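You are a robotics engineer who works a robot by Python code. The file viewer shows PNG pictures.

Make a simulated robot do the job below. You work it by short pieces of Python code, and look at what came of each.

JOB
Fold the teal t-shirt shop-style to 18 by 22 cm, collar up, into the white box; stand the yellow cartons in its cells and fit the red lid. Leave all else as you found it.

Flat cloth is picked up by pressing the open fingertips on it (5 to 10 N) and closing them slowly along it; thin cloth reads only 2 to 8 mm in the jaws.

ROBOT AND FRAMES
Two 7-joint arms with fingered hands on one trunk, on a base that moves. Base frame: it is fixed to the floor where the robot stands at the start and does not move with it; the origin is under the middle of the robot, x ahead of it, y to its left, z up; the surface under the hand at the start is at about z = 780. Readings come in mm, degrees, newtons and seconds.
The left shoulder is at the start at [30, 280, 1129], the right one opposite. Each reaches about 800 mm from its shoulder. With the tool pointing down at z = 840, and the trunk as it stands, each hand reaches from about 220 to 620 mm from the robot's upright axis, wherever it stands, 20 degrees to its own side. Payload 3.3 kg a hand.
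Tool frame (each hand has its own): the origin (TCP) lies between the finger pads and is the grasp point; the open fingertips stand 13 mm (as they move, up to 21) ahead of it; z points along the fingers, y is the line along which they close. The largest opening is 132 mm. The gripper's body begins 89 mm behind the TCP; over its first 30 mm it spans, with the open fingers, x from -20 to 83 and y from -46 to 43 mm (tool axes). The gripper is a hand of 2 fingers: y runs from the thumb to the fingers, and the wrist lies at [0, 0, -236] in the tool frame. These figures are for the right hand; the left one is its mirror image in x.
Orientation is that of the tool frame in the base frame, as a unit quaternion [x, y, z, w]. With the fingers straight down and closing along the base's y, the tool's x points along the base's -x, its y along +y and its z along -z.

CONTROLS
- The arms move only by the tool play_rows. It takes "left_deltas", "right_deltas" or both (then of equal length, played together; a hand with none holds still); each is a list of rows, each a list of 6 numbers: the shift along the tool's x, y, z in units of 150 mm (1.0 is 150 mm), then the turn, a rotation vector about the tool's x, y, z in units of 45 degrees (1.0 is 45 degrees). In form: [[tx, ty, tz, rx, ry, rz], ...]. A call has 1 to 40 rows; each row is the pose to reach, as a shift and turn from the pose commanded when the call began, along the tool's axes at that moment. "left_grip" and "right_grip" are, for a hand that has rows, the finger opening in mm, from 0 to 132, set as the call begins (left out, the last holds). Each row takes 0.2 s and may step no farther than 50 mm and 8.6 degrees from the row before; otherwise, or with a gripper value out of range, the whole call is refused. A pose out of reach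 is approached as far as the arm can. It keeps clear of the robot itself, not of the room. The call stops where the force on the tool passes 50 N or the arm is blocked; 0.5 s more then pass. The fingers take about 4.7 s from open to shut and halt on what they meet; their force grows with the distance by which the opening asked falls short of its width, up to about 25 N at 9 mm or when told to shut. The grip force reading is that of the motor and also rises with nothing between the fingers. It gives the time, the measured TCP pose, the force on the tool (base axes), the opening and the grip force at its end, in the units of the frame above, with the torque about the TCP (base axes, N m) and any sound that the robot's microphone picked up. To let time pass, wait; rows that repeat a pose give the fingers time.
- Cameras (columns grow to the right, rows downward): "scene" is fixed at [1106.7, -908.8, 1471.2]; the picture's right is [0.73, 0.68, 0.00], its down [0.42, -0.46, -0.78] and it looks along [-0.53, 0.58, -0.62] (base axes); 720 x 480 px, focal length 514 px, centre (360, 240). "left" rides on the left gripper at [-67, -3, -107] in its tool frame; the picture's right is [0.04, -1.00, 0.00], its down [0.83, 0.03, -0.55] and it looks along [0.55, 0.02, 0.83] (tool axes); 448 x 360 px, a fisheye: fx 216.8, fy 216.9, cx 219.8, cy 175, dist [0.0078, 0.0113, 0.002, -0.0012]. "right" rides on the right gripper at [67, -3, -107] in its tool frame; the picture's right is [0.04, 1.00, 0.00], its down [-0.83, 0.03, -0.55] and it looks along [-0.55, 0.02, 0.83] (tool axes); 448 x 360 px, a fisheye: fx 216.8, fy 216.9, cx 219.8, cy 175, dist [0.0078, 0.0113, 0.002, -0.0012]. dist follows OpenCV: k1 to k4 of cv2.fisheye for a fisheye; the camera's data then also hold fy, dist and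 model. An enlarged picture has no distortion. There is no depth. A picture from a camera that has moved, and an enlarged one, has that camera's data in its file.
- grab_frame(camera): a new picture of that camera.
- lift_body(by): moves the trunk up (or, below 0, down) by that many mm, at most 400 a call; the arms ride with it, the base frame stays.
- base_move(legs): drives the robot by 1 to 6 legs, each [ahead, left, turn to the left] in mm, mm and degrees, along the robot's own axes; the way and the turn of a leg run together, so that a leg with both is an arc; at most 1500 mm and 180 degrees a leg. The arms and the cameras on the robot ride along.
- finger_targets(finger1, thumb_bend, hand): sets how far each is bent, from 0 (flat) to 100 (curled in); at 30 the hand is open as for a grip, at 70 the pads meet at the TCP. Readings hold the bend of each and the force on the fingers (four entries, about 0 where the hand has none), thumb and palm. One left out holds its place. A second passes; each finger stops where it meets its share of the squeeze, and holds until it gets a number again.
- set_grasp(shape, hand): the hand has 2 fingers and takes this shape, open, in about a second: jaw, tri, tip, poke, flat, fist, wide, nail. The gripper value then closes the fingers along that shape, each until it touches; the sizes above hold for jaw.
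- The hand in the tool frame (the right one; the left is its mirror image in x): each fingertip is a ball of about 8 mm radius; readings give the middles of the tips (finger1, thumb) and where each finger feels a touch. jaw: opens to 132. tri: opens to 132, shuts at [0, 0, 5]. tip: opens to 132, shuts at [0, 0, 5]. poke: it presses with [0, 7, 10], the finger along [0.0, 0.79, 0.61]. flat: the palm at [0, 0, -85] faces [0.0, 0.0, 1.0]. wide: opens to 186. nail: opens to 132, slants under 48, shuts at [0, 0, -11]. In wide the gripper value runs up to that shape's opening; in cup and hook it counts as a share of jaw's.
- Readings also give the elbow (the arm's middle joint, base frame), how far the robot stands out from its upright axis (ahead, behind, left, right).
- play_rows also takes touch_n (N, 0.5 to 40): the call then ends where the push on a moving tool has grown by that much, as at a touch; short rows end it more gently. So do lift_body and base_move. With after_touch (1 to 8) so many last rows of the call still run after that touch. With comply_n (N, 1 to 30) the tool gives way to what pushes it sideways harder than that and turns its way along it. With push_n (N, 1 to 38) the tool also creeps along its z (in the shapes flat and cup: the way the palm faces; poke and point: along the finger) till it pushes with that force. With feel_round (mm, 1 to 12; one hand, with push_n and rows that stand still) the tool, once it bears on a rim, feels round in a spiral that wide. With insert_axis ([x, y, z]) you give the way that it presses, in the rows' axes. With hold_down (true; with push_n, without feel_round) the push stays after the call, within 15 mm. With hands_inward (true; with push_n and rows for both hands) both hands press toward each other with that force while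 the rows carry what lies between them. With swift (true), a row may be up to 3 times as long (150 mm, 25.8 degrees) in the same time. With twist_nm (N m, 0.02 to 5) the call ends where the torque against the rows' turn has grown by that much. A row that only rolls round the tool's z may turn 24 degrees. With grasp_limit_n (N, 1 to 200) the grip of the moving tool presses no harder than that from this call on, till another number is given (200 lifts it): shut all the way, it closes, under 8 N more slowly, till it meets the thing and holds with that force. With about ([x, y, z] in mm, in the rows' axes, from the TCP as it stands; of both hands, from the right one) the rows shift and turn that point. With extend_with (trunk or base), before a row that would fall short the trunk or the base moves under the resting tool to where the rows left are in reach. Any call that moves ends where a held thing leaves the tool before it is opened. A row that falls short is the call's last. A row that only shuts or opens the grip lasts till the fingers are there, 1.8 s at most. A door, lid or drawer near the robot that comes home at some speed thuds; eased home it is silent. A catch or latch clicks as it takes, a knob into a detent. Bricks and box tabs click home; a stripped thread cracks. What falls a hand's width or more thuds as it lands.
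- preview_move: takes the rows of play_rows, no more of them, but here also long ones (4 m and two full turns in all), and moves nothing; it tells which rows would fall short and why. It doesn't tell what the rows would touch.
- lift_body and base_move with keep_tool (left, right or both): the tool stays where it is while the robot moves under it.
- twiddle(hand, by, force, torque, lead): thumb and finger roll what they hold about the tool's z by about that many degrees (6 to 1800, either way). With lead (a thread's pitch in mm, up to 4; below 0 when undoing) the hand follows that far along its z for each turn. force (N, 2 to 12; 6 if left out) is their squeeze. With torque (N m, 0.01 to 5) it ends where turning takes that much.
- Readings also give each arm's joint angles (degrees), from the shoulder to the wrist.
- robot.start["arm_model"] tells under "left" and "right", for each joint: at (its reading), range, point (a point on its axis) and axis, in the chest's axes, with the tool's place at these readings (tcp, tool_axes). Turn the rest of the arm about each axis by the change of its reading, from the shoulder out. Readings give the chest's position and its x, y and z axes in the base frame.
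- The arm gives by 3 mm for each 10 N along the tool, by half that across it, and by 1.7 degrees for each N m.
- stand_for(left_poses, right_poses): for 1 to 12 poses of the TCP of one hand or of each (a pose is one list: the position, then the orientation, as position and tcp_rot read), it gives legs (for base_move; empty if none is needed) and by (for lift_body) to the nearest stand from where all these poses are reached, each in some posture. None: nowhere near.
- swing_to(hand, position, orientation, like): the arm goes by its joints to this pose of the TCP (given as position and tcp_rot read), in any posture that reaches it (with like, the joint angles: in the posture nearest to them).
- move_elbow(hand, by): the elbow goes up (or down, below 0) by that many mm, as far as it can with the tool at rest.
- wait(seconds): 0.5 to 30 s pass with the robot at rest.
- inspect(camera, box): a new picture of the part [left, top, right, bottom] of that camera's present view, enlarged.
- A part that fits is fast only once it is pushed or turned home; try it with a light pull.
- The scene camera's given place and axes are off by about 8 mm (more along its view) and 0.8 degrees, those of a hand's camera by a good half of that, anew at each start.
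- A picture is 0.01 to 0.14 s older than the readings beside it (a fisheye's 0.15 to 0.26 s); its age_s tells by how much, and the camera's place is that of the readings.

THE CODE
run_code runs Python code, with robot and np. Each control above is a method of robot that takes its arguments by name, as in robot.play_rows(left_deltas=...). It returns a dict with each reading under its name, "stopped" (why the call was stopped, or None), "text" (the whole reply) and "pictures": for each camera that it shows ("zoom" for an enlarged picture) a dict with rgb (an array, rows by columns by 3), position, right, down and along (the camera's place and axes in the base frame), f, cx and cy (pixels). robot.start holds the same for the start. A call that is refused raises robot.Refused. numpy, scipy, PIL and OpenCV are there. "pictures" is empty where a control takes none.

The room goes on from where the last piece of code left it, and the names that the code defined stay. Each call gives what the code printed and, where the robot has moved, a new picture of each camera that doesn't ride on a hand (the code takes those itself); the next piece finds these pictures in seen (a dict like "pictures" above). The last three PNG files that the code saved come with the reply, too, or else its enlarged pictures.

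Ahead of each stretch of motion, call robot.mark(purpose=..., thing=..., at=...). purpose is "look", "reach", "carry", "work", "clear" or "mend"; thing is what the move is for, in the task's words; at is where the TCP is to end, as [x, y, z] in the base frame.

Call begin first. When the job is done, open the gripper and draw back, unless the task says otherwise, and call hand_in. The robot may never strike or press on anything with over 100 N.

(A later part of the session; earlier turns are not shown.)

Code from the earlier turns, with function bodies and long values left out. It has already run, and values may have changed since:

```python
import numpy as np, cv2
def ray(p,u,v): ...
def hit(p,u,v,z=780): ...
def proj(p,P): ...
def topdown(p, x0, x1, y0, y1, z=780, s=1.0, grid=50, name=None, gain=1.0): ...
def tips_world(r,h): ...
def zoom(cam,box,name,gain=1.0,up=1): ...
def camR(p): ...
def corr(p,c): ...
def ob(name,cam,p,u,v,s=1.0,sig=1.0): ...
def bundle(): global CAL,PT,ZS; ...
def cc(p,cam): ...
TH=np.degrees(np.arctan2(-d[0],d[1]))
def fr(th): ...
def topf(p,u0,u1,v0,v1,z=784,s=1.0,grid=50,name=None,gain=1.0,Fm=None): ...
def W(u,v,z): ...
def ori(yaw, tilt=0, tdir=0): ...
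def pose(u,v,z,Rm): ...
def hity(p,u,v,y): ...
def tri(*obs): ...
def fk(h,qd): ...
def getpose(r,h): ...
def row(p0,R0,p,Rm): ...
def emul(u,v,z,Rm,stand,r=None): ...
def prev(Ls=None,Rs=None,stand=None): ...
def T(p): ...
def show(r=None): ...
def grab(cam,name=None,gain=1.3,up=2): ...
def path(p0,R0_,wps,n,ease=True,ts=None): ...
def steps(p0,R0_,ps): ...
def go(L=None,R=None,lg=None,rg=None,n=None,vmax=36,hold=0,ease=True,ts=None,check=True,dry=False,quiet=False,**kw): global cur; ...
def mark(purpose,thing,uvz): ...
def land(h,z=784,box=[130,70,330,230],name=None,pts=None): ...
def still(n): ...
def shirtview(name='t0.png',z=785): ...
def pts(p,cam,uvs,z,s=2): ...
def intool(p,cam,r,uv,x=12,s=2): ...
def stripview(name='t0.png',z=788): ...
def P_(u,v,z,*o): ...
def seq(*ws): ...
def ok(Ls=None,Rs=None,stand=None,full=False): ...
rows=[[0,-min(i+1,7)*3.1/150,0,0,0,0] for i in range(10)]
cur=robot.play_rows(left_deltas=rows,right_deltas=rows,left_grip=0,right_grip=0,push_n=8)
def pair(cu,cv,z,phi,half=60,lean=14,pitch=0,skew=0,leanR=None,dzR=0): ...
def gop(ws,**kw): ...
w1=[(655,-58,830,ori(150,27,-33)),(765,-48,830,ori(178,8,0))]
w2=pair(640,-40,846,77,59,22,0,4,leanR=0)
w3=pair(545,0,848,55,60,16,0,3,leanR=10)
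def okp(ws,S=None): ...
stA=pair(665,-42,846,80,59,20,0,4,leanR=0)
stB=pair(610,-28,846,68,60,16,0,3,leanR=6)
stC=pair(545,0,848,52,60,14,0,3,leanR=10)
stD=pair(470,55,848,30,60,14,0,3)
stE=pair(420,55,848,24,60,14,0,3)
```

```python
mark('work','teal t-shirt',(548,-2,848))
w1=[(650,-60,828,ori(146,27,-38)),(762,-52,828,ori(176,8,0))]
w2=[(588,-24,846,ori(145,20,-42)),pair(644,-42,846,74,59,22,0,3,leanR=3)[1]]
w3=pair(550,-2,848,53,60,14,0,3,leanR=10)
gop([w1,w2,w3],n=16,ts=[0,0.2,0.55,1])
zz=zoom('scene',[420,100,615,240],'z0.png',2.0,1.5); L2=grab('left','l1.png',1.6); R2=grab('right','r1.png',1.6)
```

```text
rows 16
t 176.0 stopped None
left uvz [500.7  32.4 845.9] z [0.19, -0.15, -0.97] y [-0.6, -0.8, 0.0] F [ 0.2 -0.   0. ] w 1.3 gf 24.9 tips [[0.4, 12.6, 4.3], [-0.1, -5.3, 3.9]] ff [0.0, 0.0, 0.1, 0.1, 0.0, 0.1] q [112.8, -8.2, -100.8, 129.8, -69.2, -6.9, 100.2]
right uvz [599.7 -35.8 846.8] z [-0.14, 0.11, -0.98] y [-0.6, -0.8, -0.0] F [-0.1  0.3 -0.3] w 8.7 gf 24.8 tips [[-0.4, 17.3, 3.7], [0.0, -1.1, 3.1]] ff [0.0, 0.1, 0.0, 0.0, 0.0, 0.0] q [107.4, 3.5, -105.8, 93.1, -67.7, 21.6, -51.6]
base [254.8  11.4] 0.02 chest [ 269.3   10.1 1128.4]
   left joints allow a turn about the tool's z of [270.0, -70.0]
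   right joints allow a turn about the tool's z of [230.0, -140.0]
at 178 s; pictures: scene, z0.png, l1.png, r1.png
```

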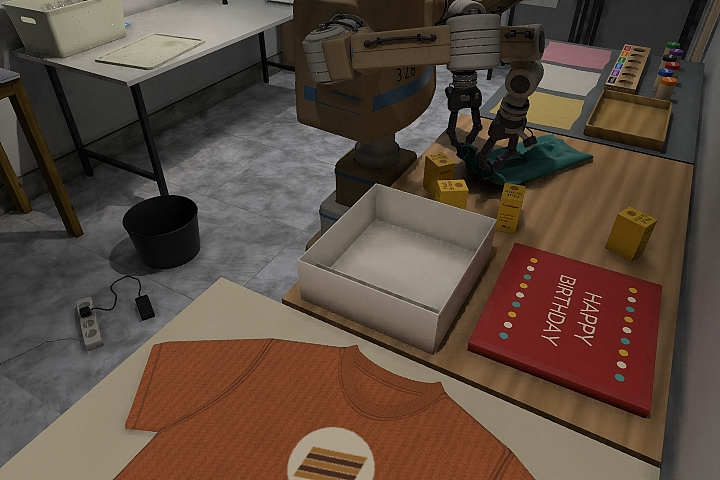

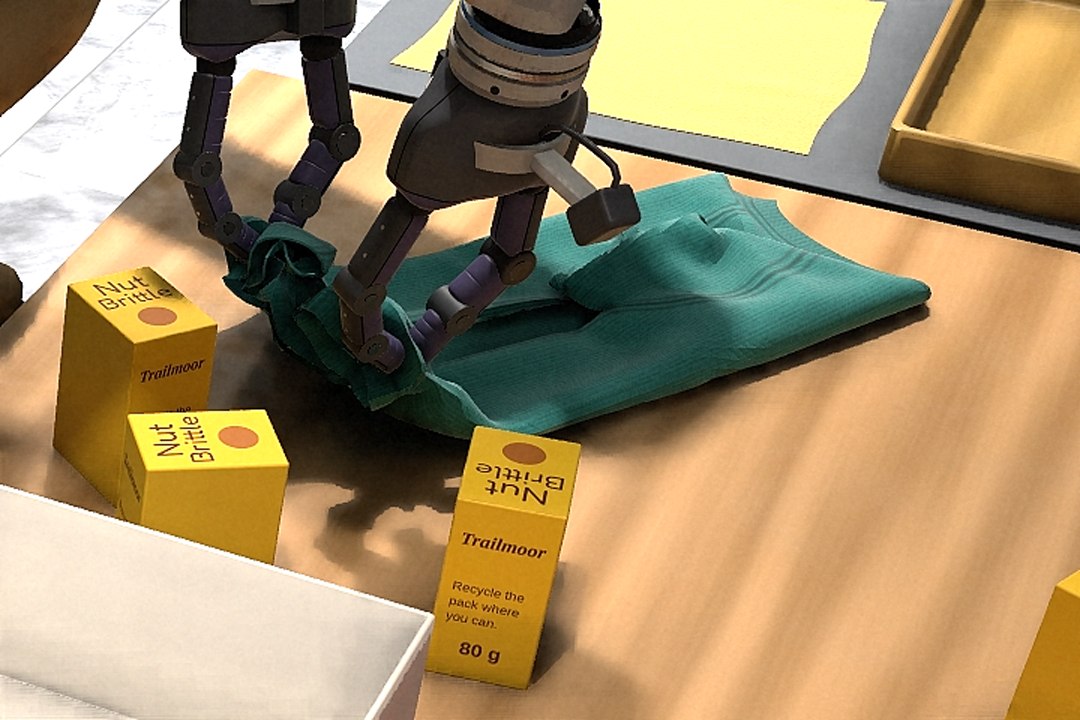

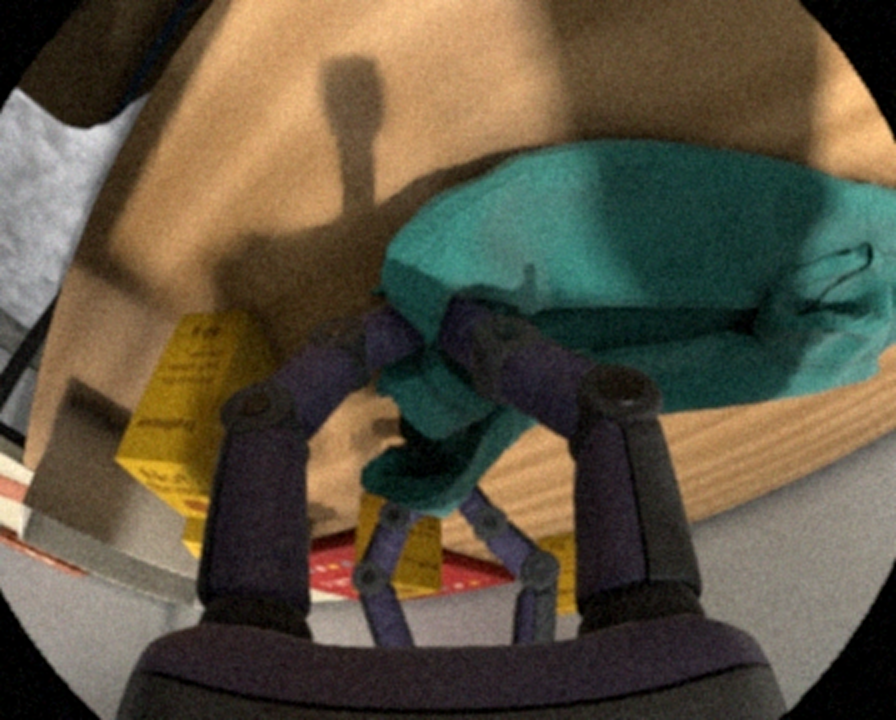

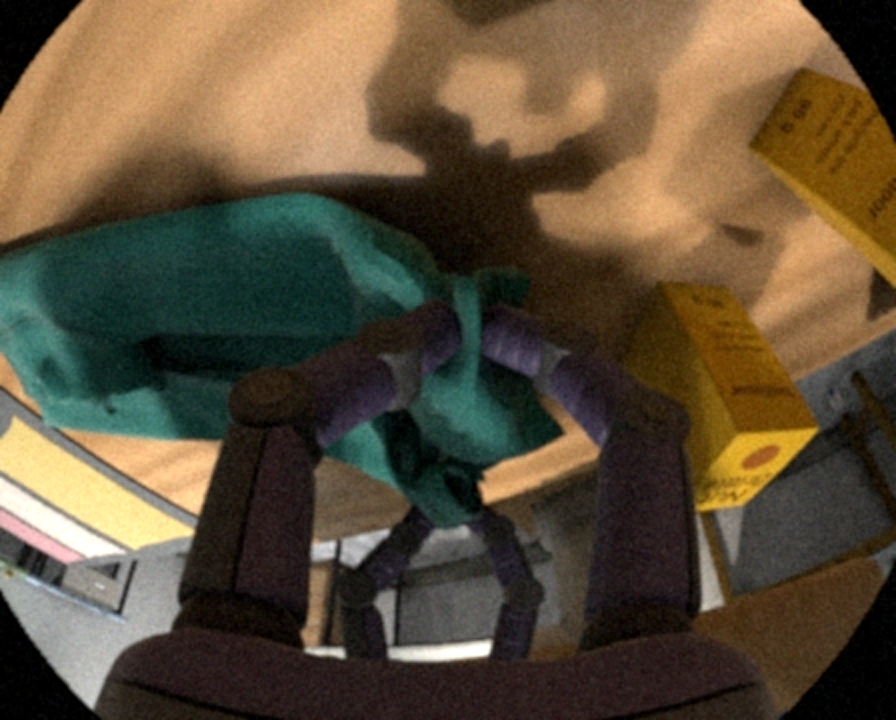

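```python
def tableview(name='t0.png',z=788):
    zsh=zoom('scene',[420,105,630,245],None)
    topf(cc(zsh,'scene'),360,860,-180,380,z=z,s=1.8,grid=25,name=name,gain=1.7); return zsh
tableview()
def leg_to(u,v,hd):
    x,y,h=cur['robot x, y, heading']; d=W(u,v,0)[:2]-[x,y]; th=(hd+TH)-h
    a=np.radians(h+th/2); k=np.sinc(np.radians(th)/2/np.pi)
    return [float((d[0]*np.cos(a)+d[1]*np.sin(a))/k),float((-d[0]*np.sin(a)+d[1]*np.cos(a))/k),float(th)]
print(leg_to(180,-70,23))
```

```text
[-90.12476182818158, -65.30078802856323, 22.977922736206096]
at 178 s; pictures: t0.png
```

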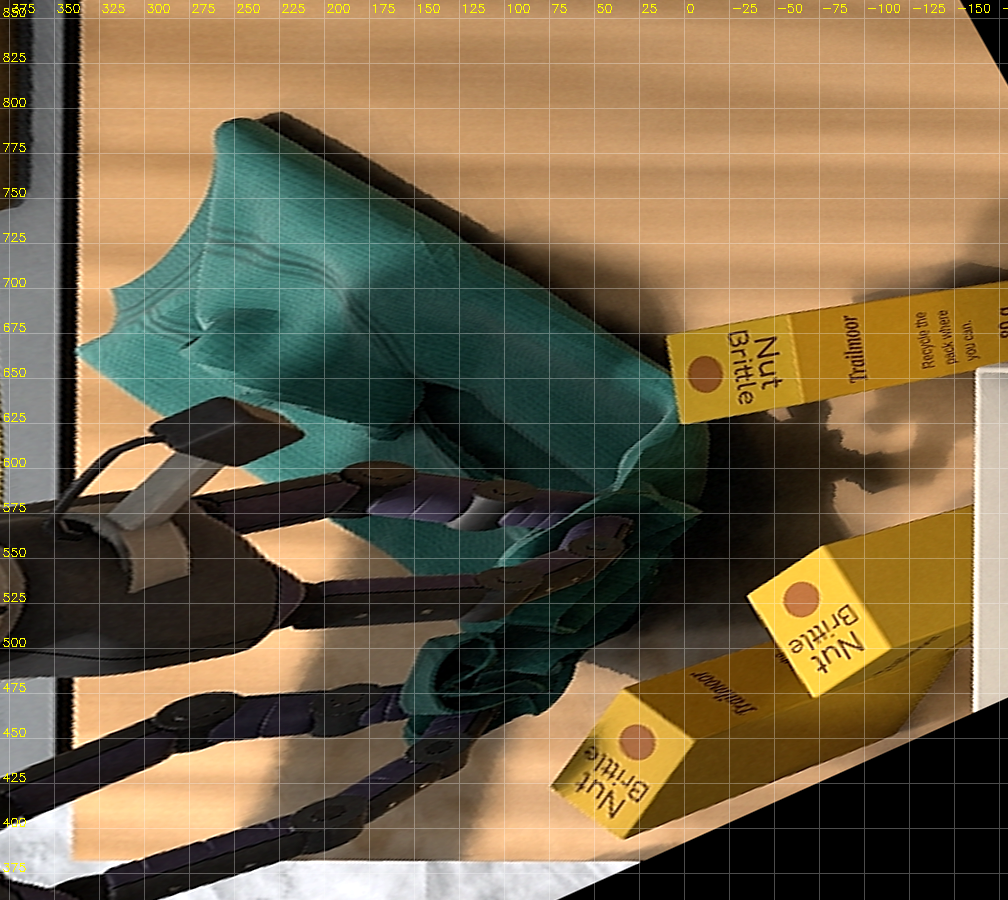

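```python
mark('work','teal t-shirt',(550,-2,848))
cur=robot.base_move(legs=[leg_to(178,-72,23)],keep_tool='both'); show()
mark('work','teal t-shirt',(440,52,848))
gop([pair(492,28,848,38,61,14,0,3),pair(440,56,846,24,62,14,0,3)],n=11,ts=[0,0.52,1])
tableview(); zz=zoom('scene',[400,90,615,240],'z0.png',2.0,1.5)
```

```text
t 182.2 stopped None
left uvz [501.4  32.4 846.1] z [0.19, -0.14, -0.97] y [-0.6, -0.8, -0.0] F [ 0.3 -0.1  0. ] w 1.3 gf 25.3 tips [[0.4, 12.6, 4.3], [-0.1, -5.3, 3.9]] ff [0.0, 0.0, 0.0, 0.0, 0.0, 0.1] q [109.6, -5.5, -105.1, 101.6, -61.2, 2.7, 48.2]
right uvz [600.9 -35.8 845.9] z [-0.14, 0.11, -0.98] y [-0.6, -0.8, -0.0] F [-0.6  0.4  0. ] w 8.7 gf 24.8 tips [[-0.4, 17.3, 3.7], [0.0, -1.1, 3.1]] ff [0.1, 0.0, 0.1, 0.0, 0.1, 0.1] q [106.3, 18.1, -107.0, 91.6, -69.4, 19.6, -44.9]
base [179.1 -74. ] 22.82 chest [ 193.1  -67.6 1128.4]
rows 11
t 185.4 stopped None
left uvz [411.2 111.  845.4] z [0.1, -0.22, -0.97] y [-0.91, -0.4, -0.0] F [0.  0.2 0.1] w 1.3 gf 24.6 tips [[0.4, 12.6, 4.3], [-0.1, -5.3, 3.9]] ff [0.0, 0.0, 0.1, 0.0, 0.1, 0.0] q [111.1, 17.3, -108.1, 127.7, -56.3, 1.3, 20.6]
right uvz [467.6   1.  846. ] z [-0.1, 0.22, -0.97] y [-0.91, -0.41, 0.0] F [-0.4  0.4 -0.1] w 8.2 gf 24.8 tips [[-0.4, 17.3, 3.7], [0.0, -1.1, 3.1]] ff [0.0, 0.1, 0.0, 0.1, 0.0, 0.0] q [100.5, 12.7, -95.0, 119.4, -70.0, 1.1, 16.3]
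base [179.1 -73.9] 22.82 chest [ 192.3  -66.9 1129. ]
   left joints allow a turn about the tool's z of [190.0, -150.0]
   right joints allow a turn about the tool's z of [150.0, -190.0]
at 186 s; pictures: scene, t0.png, z0.png
```

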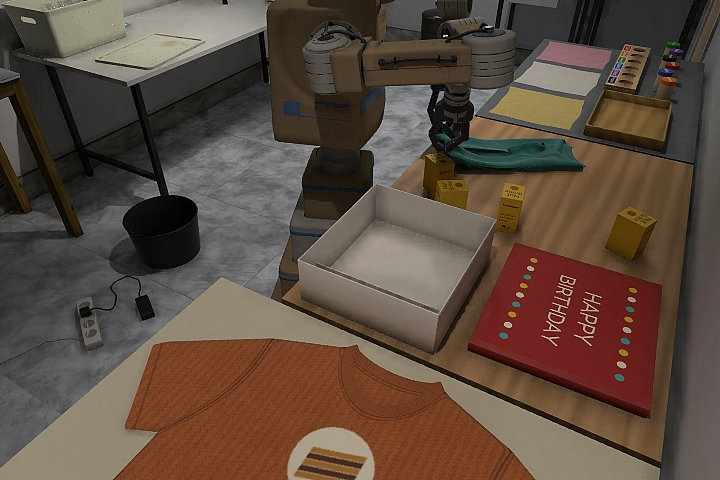

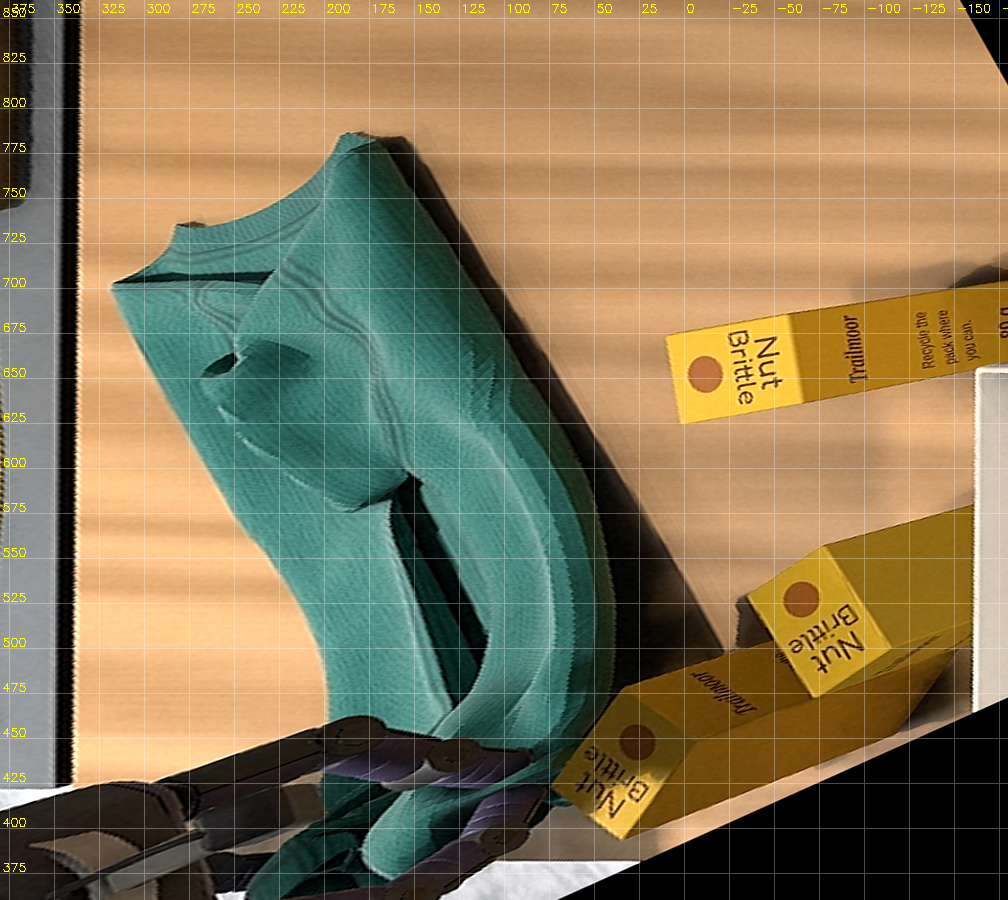

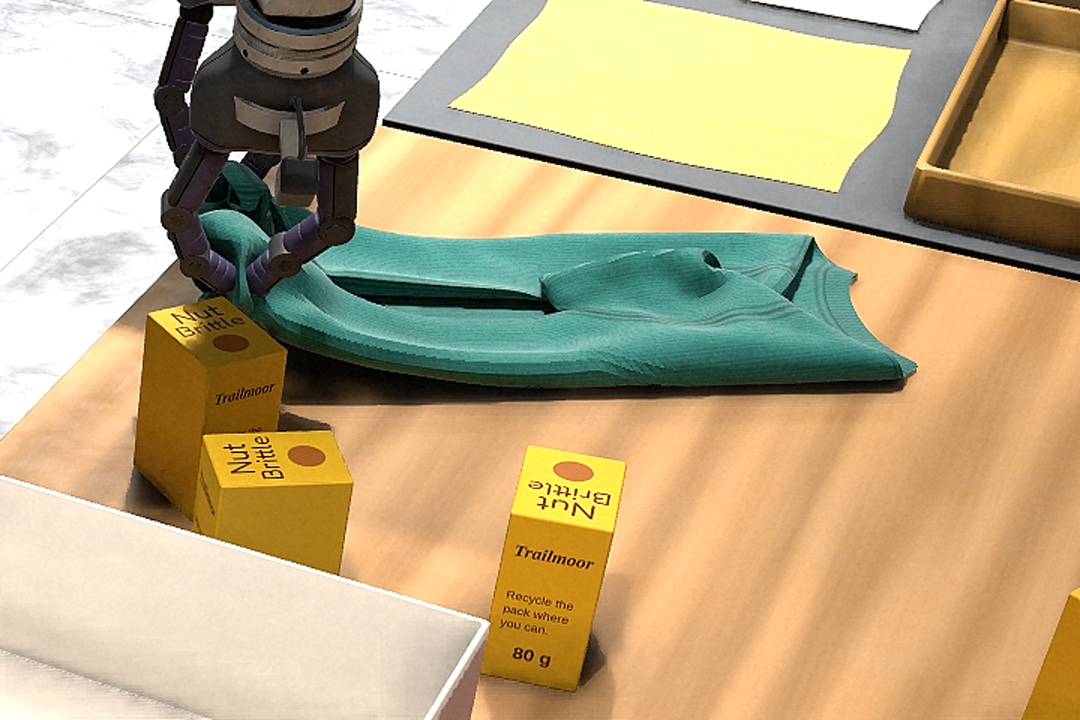

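```python
PH=29.5
def sp(s,l,z,**kw):
    a=np.radians(PH); return pair(s*np.cos(a)-l*np.sin(a),s*np.sin(a)+l*np.cos(a),z,PH,**kw)
for S in (None,(232,-52,29)):
  for p,lr in ((10,14),(20,16),(28,20),(34,24)):
    print(S,p,okp([sp(490,-167,912,half=62,skew=3),sp(565,-167,962,half=62,skew=3,pitch=p/2),sp(665,-167,912,half=62,skew=3,pitch=p*.8,leanR=lr),sp(718,-167,835,half=62,skew=3,pitch=p,leanR=lr)],S))
  for le in (0,5,10): print('pick',le,okp([sp(575,-153,850,half=65,lean=le),sp(575,-153,797,half=65,lean=le)],S))
```

```text
None 10 right hand would fall short: row 4 (row 4: the arm would meet the robot's body; short by 80.0 mm and 2.0 
None 20 ok
None 28 ok
None 34 ok
pick 0 right hand would fall short: row 1, 2 (row 1: the arm would meet the robot's body; short by 14.0 mm and 1.0 
pick 5 ok
pick 10 ok
(232, -52, 29) 10 ok
(232, -52, 29) 20 ok
(232, -52, 29) 28 ok
(232, -52, 29) 34 ok
pick 0 ok
pick 5 ok
pick 10 ok
at 186 s; pictures: scene
```

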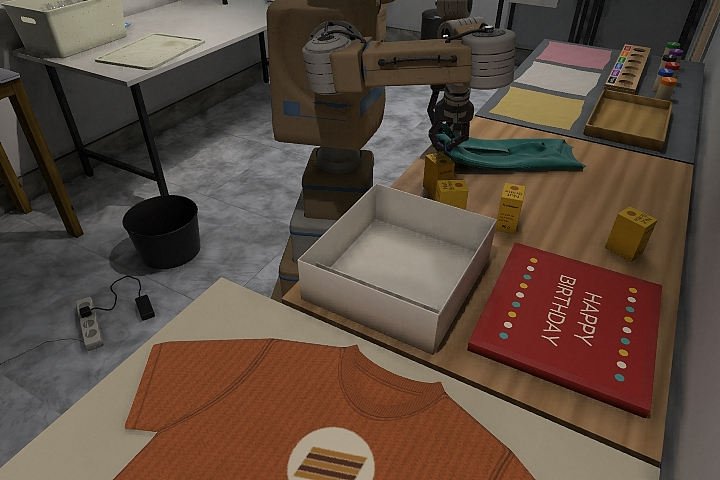

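```python
FS=fr(TH+PH)
def SL(p): return np.array(p,float)@FS
w=sp(575,-167,955,half=61,skew=3,pitch=8,leanR=15)
mark('work','teal t-shirt',w[0][:3])
gop([sp(490,-167,910,half=61,skew=3),w],n=10,ts=[0,0.5,1])
zz=zoom('scene',[420,70,615,210],'z0.png',2.0,1.5); L2=grab('left','l1.png',1.6); R2=grab('right','r1.png',1.6)
```

```text
rows 10
t 188.8 stopped None
left uvz [550.2 190.1 955. ] z [0.24, -0.14, -0.96] y [-0.85, -0.5, -0.14] F [-0.2  0.   0. ] w 1.3 gf 25.4 tips [[0.4, 12.6, 4.3], [-0.1, -5.3, 3.9]] ff [0.0, 0.0, 0.1, 0.1, 0.0, 0.0] q [123.3, 17.3, -107.8, 96.7, -62.9, 20.2, 0.6]
right uvz [614.7  85.8 955.4] z [-0.0, 0.29, -0.96] y [-0.87, -0.47, -0.14] F [-0.8  0.3 -0.1] w 7.9 gf 24.9 tips [[-0.4, 17.3, 3.7], [0.0, -1.1, 3.1]] ff [0.0, 0.0, 0.0, 0.0, 0.0, 0.0] q [117.3, 4.4, -102.6, 76.2, -67.1, 24.1, -18.4]
base [179.1 -73.9] 22.82 chest [ 192.8  -66.4 1128.4]
   left joints allow a turn about the tool's z of [190.0, -180.0]
   right joints allow a turn about the tool's z of [200.0, -180.0]
at 189 s; pictures: scene, z0.png, l1.png, r1.png
```

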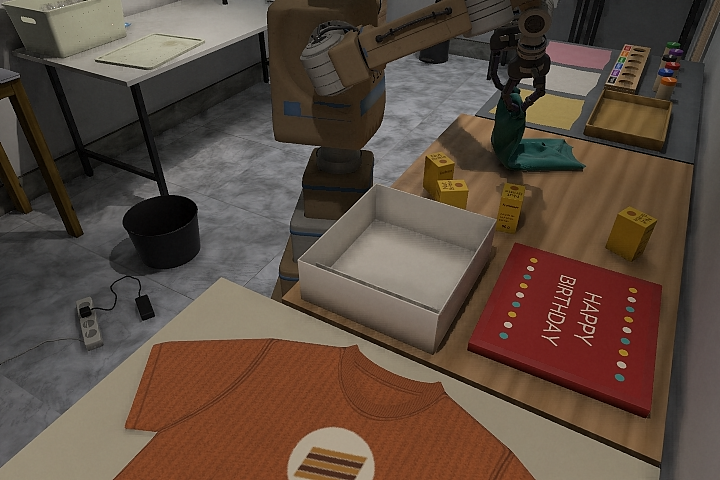

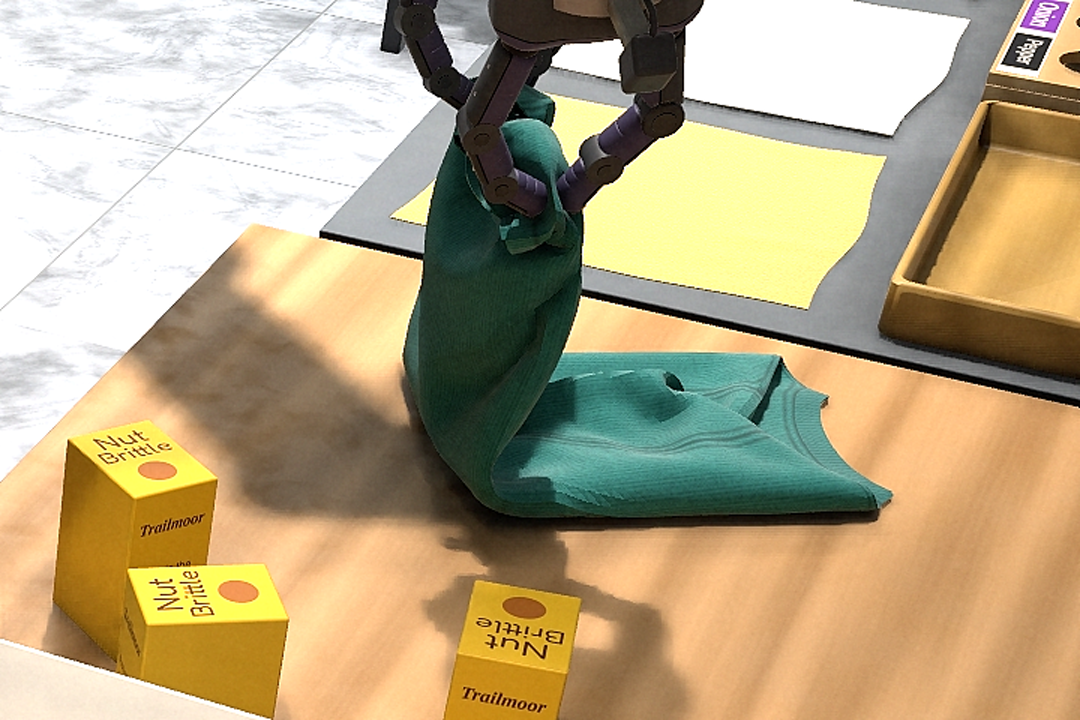

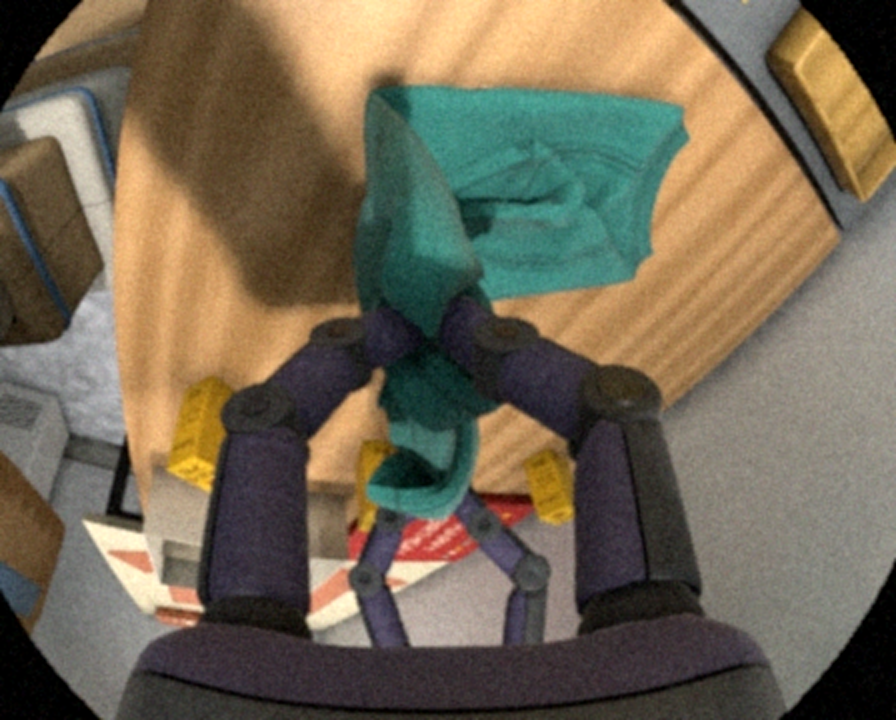

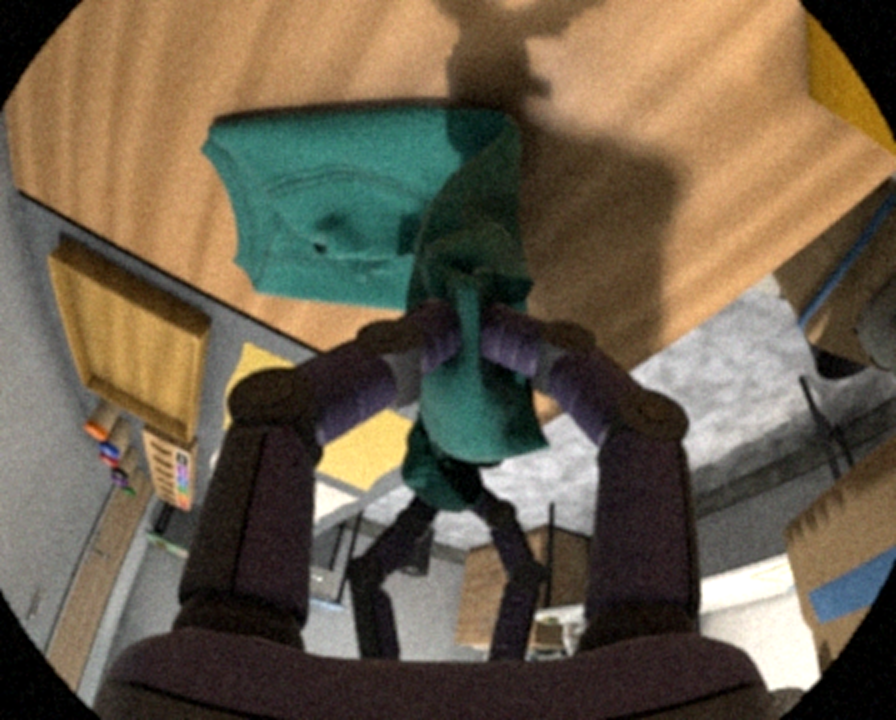

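```python
def spts(p,cam,uvs,z,s=2):
    for uv in uvs: print(uv,SL(hit(cc(p,cam),(uv[0]+.5)/s-.5,(uv[1]+.5)/s-.5,z)))
spts(L2,'left',[(688,138),(652,252),(683,106),(635,280),(500,298),(500,88)],785); spts(L2,'left',[(368,95),(354,250)],797)
spts(R2,'right',[(202,148),(233,260),(210,125),(256,290),(450,107),(405,308)],785); spts(R2,'right',[(520,128),(530,280)],797)
spts(zz,'scene',[(892,497),(828,398),(878,508),(500,512)],785,1.5)
zz1=zoom('left',[150,20,360,200],'z1.png',1.6,2); zz2=zoom('right',[90,40,290,240],'z2.png',1.8,2)
```

```text
(688, 138) [ 784.2 -105.9  785. ]
(652, 252) [ 780.9 -211.7  785. ]
(683, 106) [772.5 -81.5 785. ]
(635, 280) [ 772.1 -242.   785. ]
(500, 298) [ 645.3 -246.8  785. ]
(500, 88) [636.6 -76.8 785. ]
(368, 95) [558.6 -72.9 797. ]
(354, 250) [ 537.  -176.2  797. ]
(202, 148) [ 778.7 -217.   785. ]
(233, 260) [ 782.2 -111.2  785. ]
(210, 125) [ 766.  -234.5  785. ]
(256, 290) [768.3 -77.9 785. ]
(450, 107) [ 597.1 -243.1  785. ]
(405, 308) [629.2 -74.7 785. ]
(520, 128) [ 555.6 -237.9  797. ]
(530, 280) [ 534.6 -128.4  797. ]
(892, 497) [ 778.3 -221.1  785. ]
(828, 398) [ 780.7 -113.7  785. ]
(878, 508) [ 767.3 -232.3  785. ]
(500, 512) [ 573.1 -235.9  785. ]
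at 189 s; pictures: z1.png, z2.png
```

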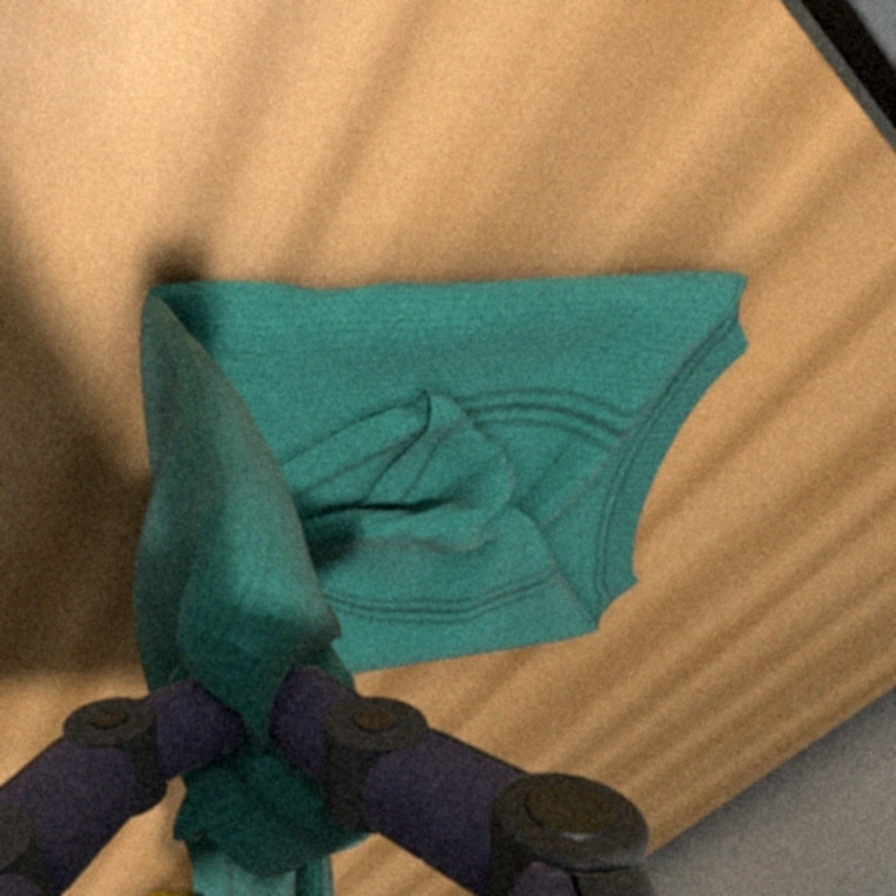

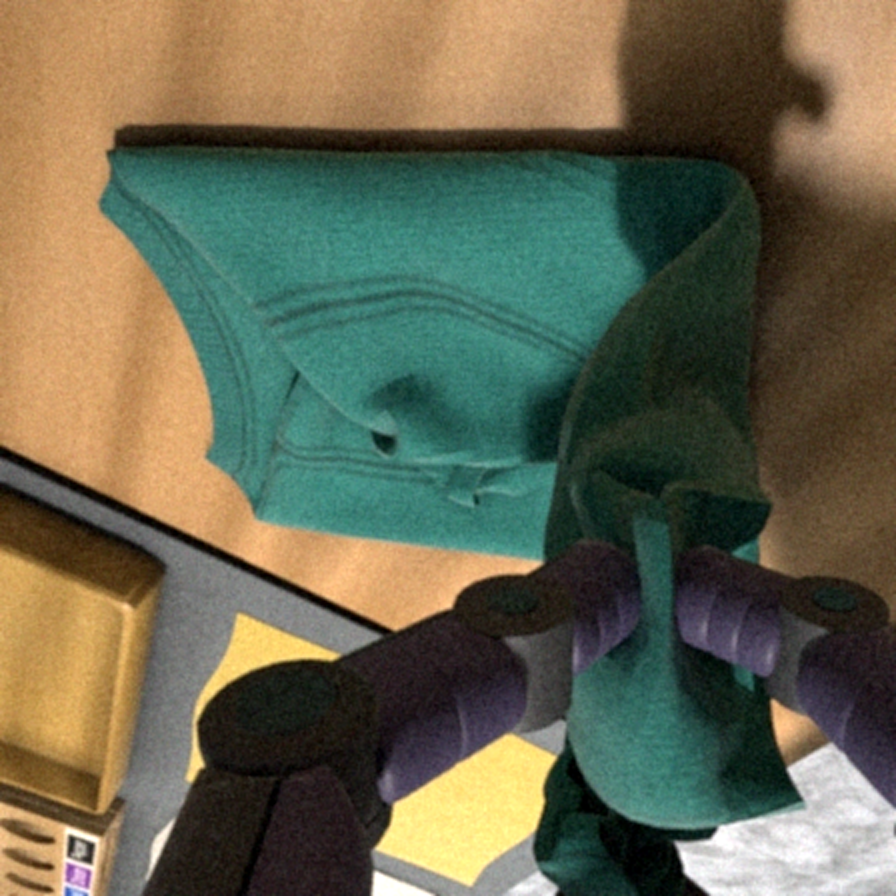

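```python
w=sp(716,-161,835,half=67,skew=3,pitch=22,leanR=17)
mark('work','teal t-shirt',w[0][:3])
gop([sp(610,-162,951,half=66,skew=3,pitch=12,leanR=16),sp(675,-161,905,half=67,skew=3,pitch=19,leanR=17),w],n=11,ts=[0,0.2,0.6,1])
zz=zoom('scene',[460,90,615,200],'z0.png',2.0,1.5); L2=grab('left','l1.png',1.6); R2=grab('right','r1.png',1.6)
```

```text
rows 11
t 192.0 stopped None
left uvz [667.  268.9 835.2] z [0.44, -0.03, -0.9] y [-0.79, -0.5, -0.37] F [ 0.2 -0.9  0.3] w 1.2 gf 25.1 tips [[-0.1, 10.2, 5.2], [-0.3, -6.2, 4.0]] ff [0.0, 0.0, 0.1, 0.0, 0.0, 0.0] q [105.4, 11.3, -121.0, 71.5, -45.1, 4.5, -17.7]
right uvz [738.2 155.8 835.3] z [0.18, 0.43, -0.89] y [-0.83, -0.41, -0.37] F [-1.5  1.1  0. ] w 7.6 gf 25.0 tips [[-1.4, 16.1, 3.1], [0.0, -1.1, 3.1]] ff [0.1, 0.1, 0.0, 0.1, 0.0, 0.0] q [97.2, -10.1, -119.4, 36.0, -44.9, 21.2, -35.7]
base [179.1 -73.9] 22.82 chest [ 193.5  -65.8 1127.8]
   left joints allow a turn about the tool's z of [170.0, -360.0]
   right joints allow a turn about the tool's z of [70.0, -160.0]
at 192 s; pictures: scene, z0.png, l1.png, r1.png
```

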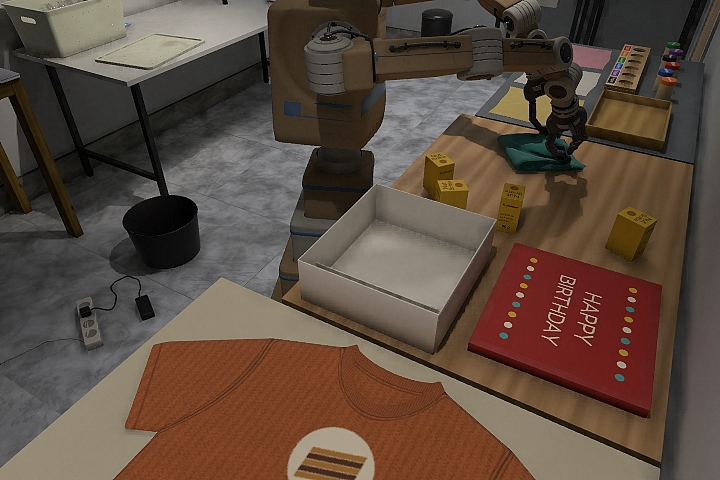

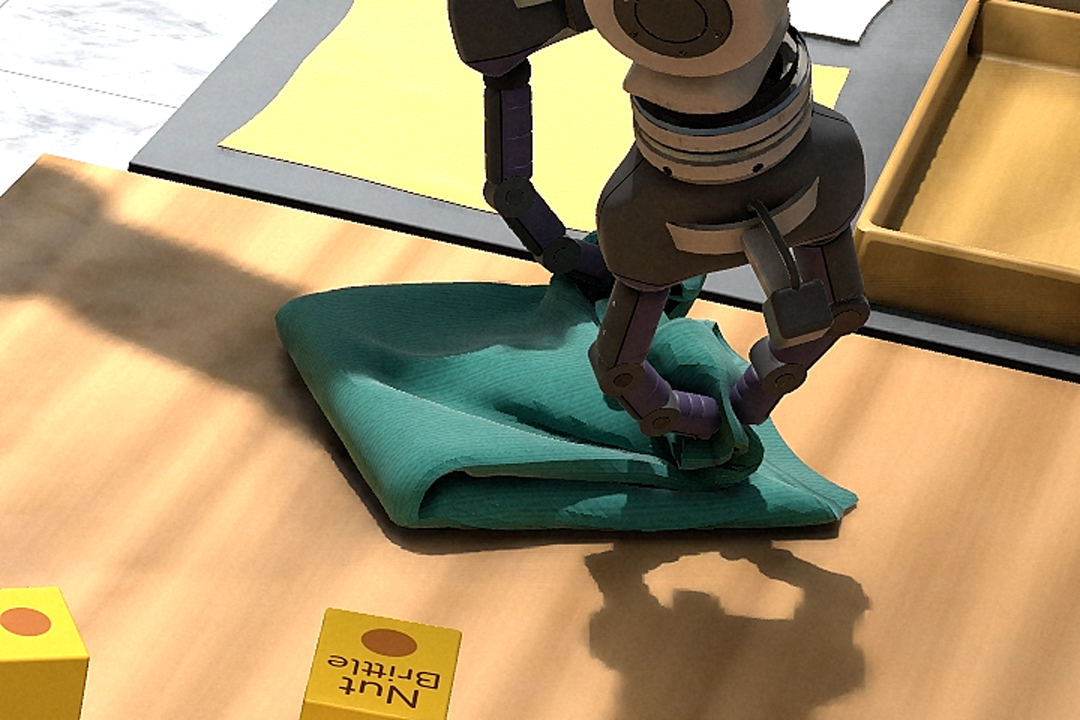

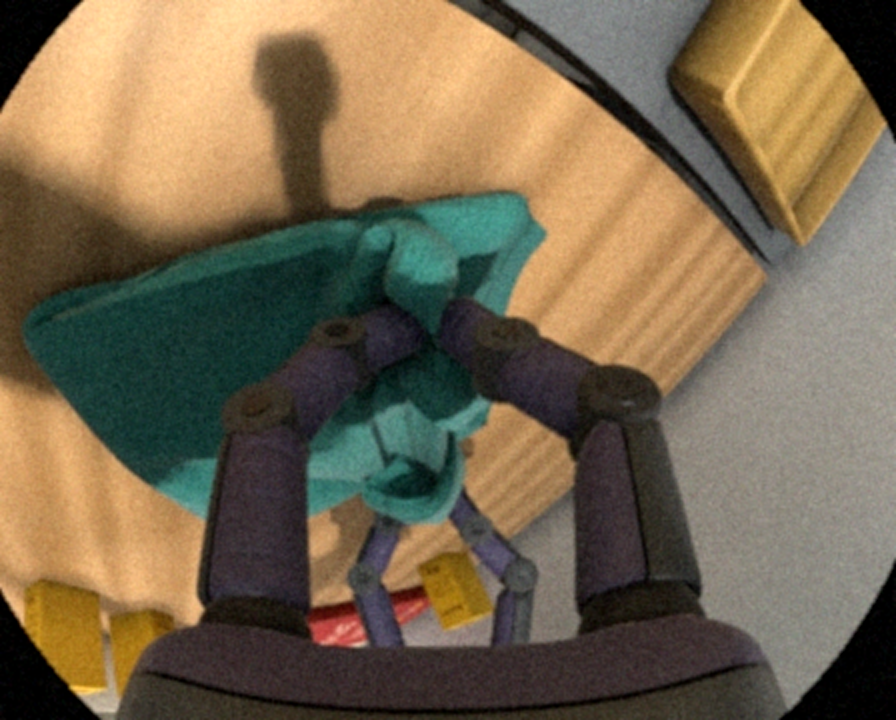

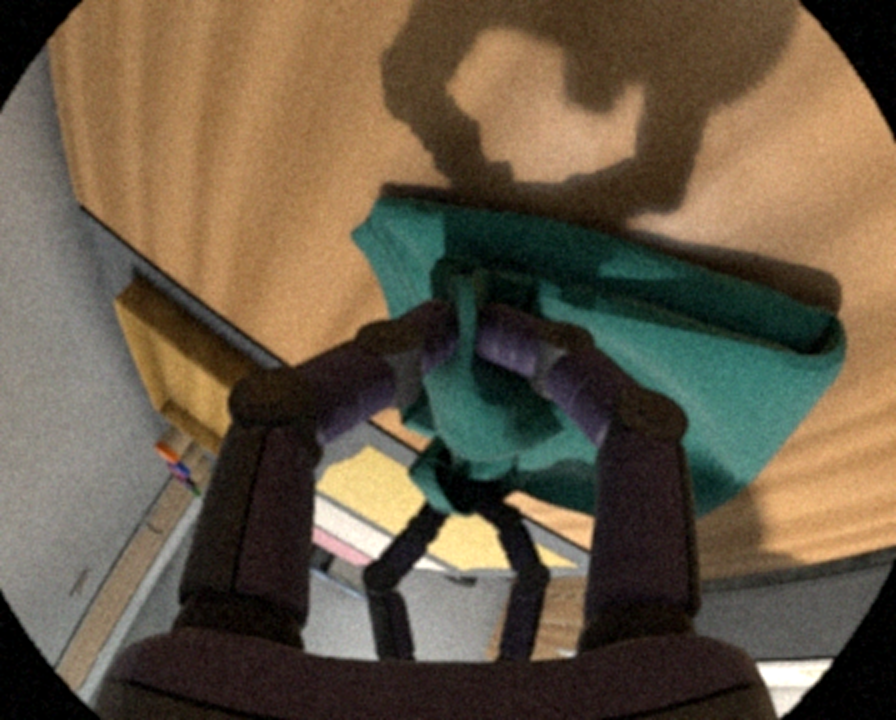

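```python
spts(L2,'left',[(546,236),(524,196)],785); spts(L2,'left',[(23,330),(100,445),(205,520)],795)
spts(R2,'right',[(351,236),(380,197)],785); spts(R2,'right',[(846,345),(790,440),(730,500)],797)
spts(zz,'scene',[(858,502),(840,520)],785,1.5); spts(zz,'scene',[(276,320),(330,420),(385,505)],797,1.5)
def packview(p,cam,name,z=795,s0=520,s1=820,l0=-280,l1=-40): topf(cc(p,cam),s0,s1,l0,l1,z=z,s=3,grid=20,name=name,gain=1.8,Fm=FS)
packview(zz,'scene','t0.png'); packview(L2,'left','t1.png'); packview(R2,'right','t2.png')
```

```text
(546, 236) [ 786.  -106.6  785. ]
(524, 196) [771.3 -83.9 785. ]
(23, 330) [575.1 -74.6 795. ]
(100, 445) [ 565.4 -143.7  795. ]
(205, 520) [ 576.3 -237.3  795. ]
(351, 236) [ 781.  -215.5  785. ]
(380, 197) [ 764.1 -237.9  785. ]
(846, 345) [ 585.7 -240.8  797. ]
(790, 440) [ 571.8 -183.8  797. ]
(730, 500) [ 565.8 -120.   797. ]
(858, 502) [ 778.5 -221.6  785. ]
(840, 520) [ 766.3 -235.9  785. ]
(276, 320) [570.1 -85.3 797. ]
(330, 420) [ 573.4 -174.9  797. ]
(385, 505) [ 579.6 -244.4  797. ]
at 192 s; pictures: t0.png, t1.png, t2.png
```

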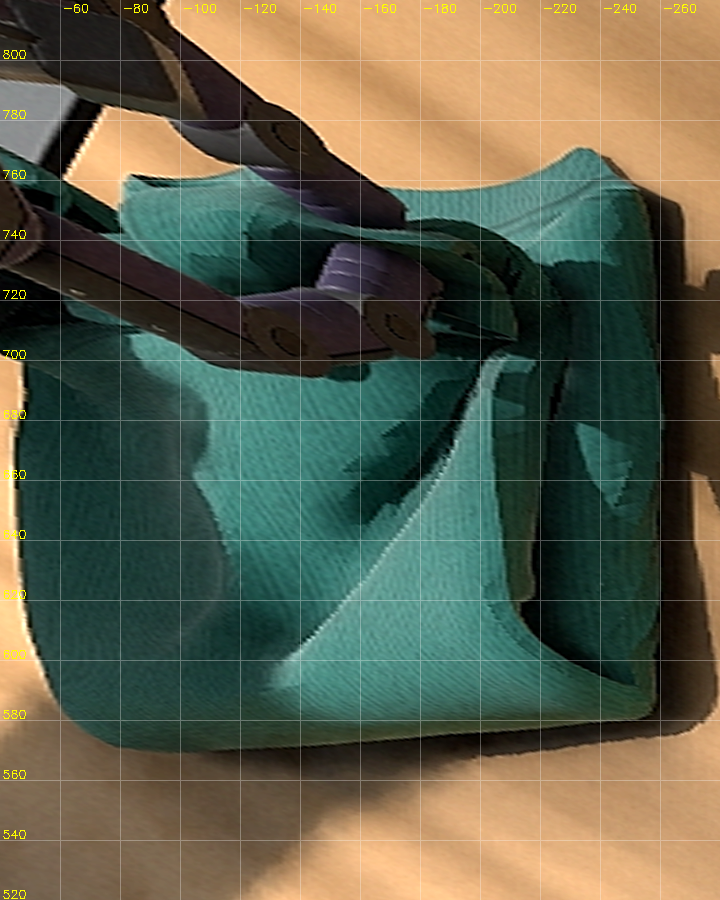

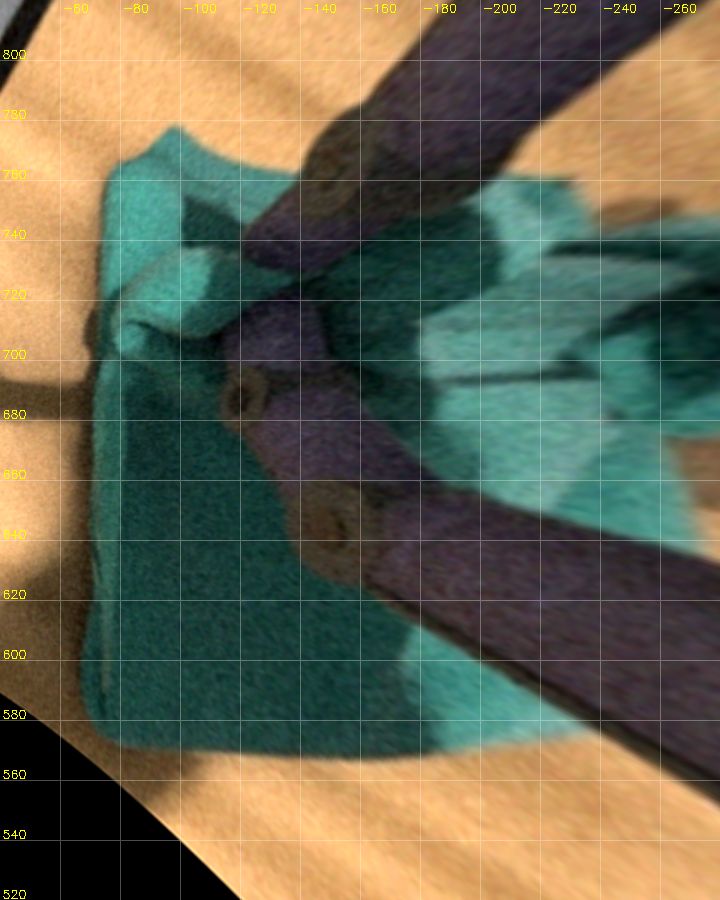

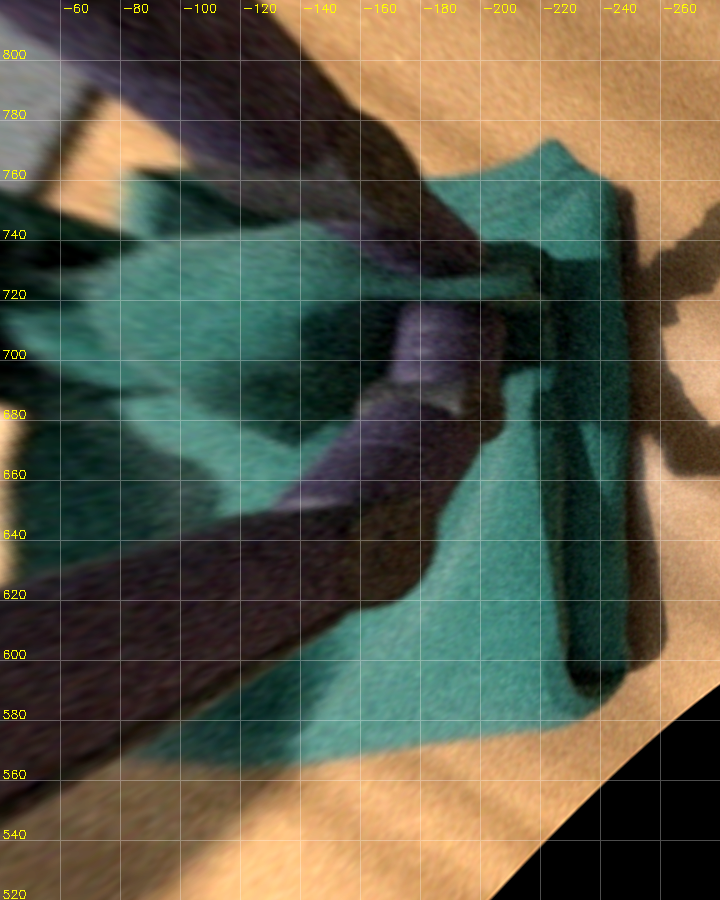

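```python
mark('clear','teal t-shirt',sp(716,-161,835)[0][:3])
cur=robot.play_rows(left_deltas=still(1),right_deltas=still(1),left_grip=30,right_grip=30); show()
zz=zoom('scene',[480,110,600,190],'z0.png',2.0,1.5); L2=grab('left','l1.png',1.6); R2=grab('right','r1.png',1.6)
```

```text
t 193.3 stopped None
left uvz [666.9 269.2 835.2] z [0.44, -0.02, -0.9] y [-0.79, -0.5, -0.37] F [ 0.1 -0.   0.2] w 31.0 gf 0.2 tips [[-0.3, 22.9, 4.9], [0.5, -23.2, 5.4]] ff [0.0, 0.1, 0.0, 0.1, 0.1, 0.1] q [105.4, 11.3, -121.1, 71.6, -45.1, 4.4, -17.7]
right uvz [738.4 155.3 835.2] z [0.18, 0.43, -0.89] y [-0.83, -0.41, -0.37] F [-0.9  0.4  0.1] w 32.9 gf 0.1 tips [[-0.4, 23.1, 5.1], [0.1, -25.0, 4.1]] ff [0.1, 0.0, 0.1, 0.0, 0.0, 0.0] q [97.2, -10.1, -119.4, 36.0, -44.9, 21.3, -35.7]
base [179.1 -73.9] 22.82 chest [ 193.5  -65.8 1127.8]
   left joints allow a turn about the tool's z of [170.0, -360.0]
   right joints allow a turn about the tool's z of [70.0, -160.0]
at 194 s; pictures: scene, z0.png, l1.png, r1.png
```

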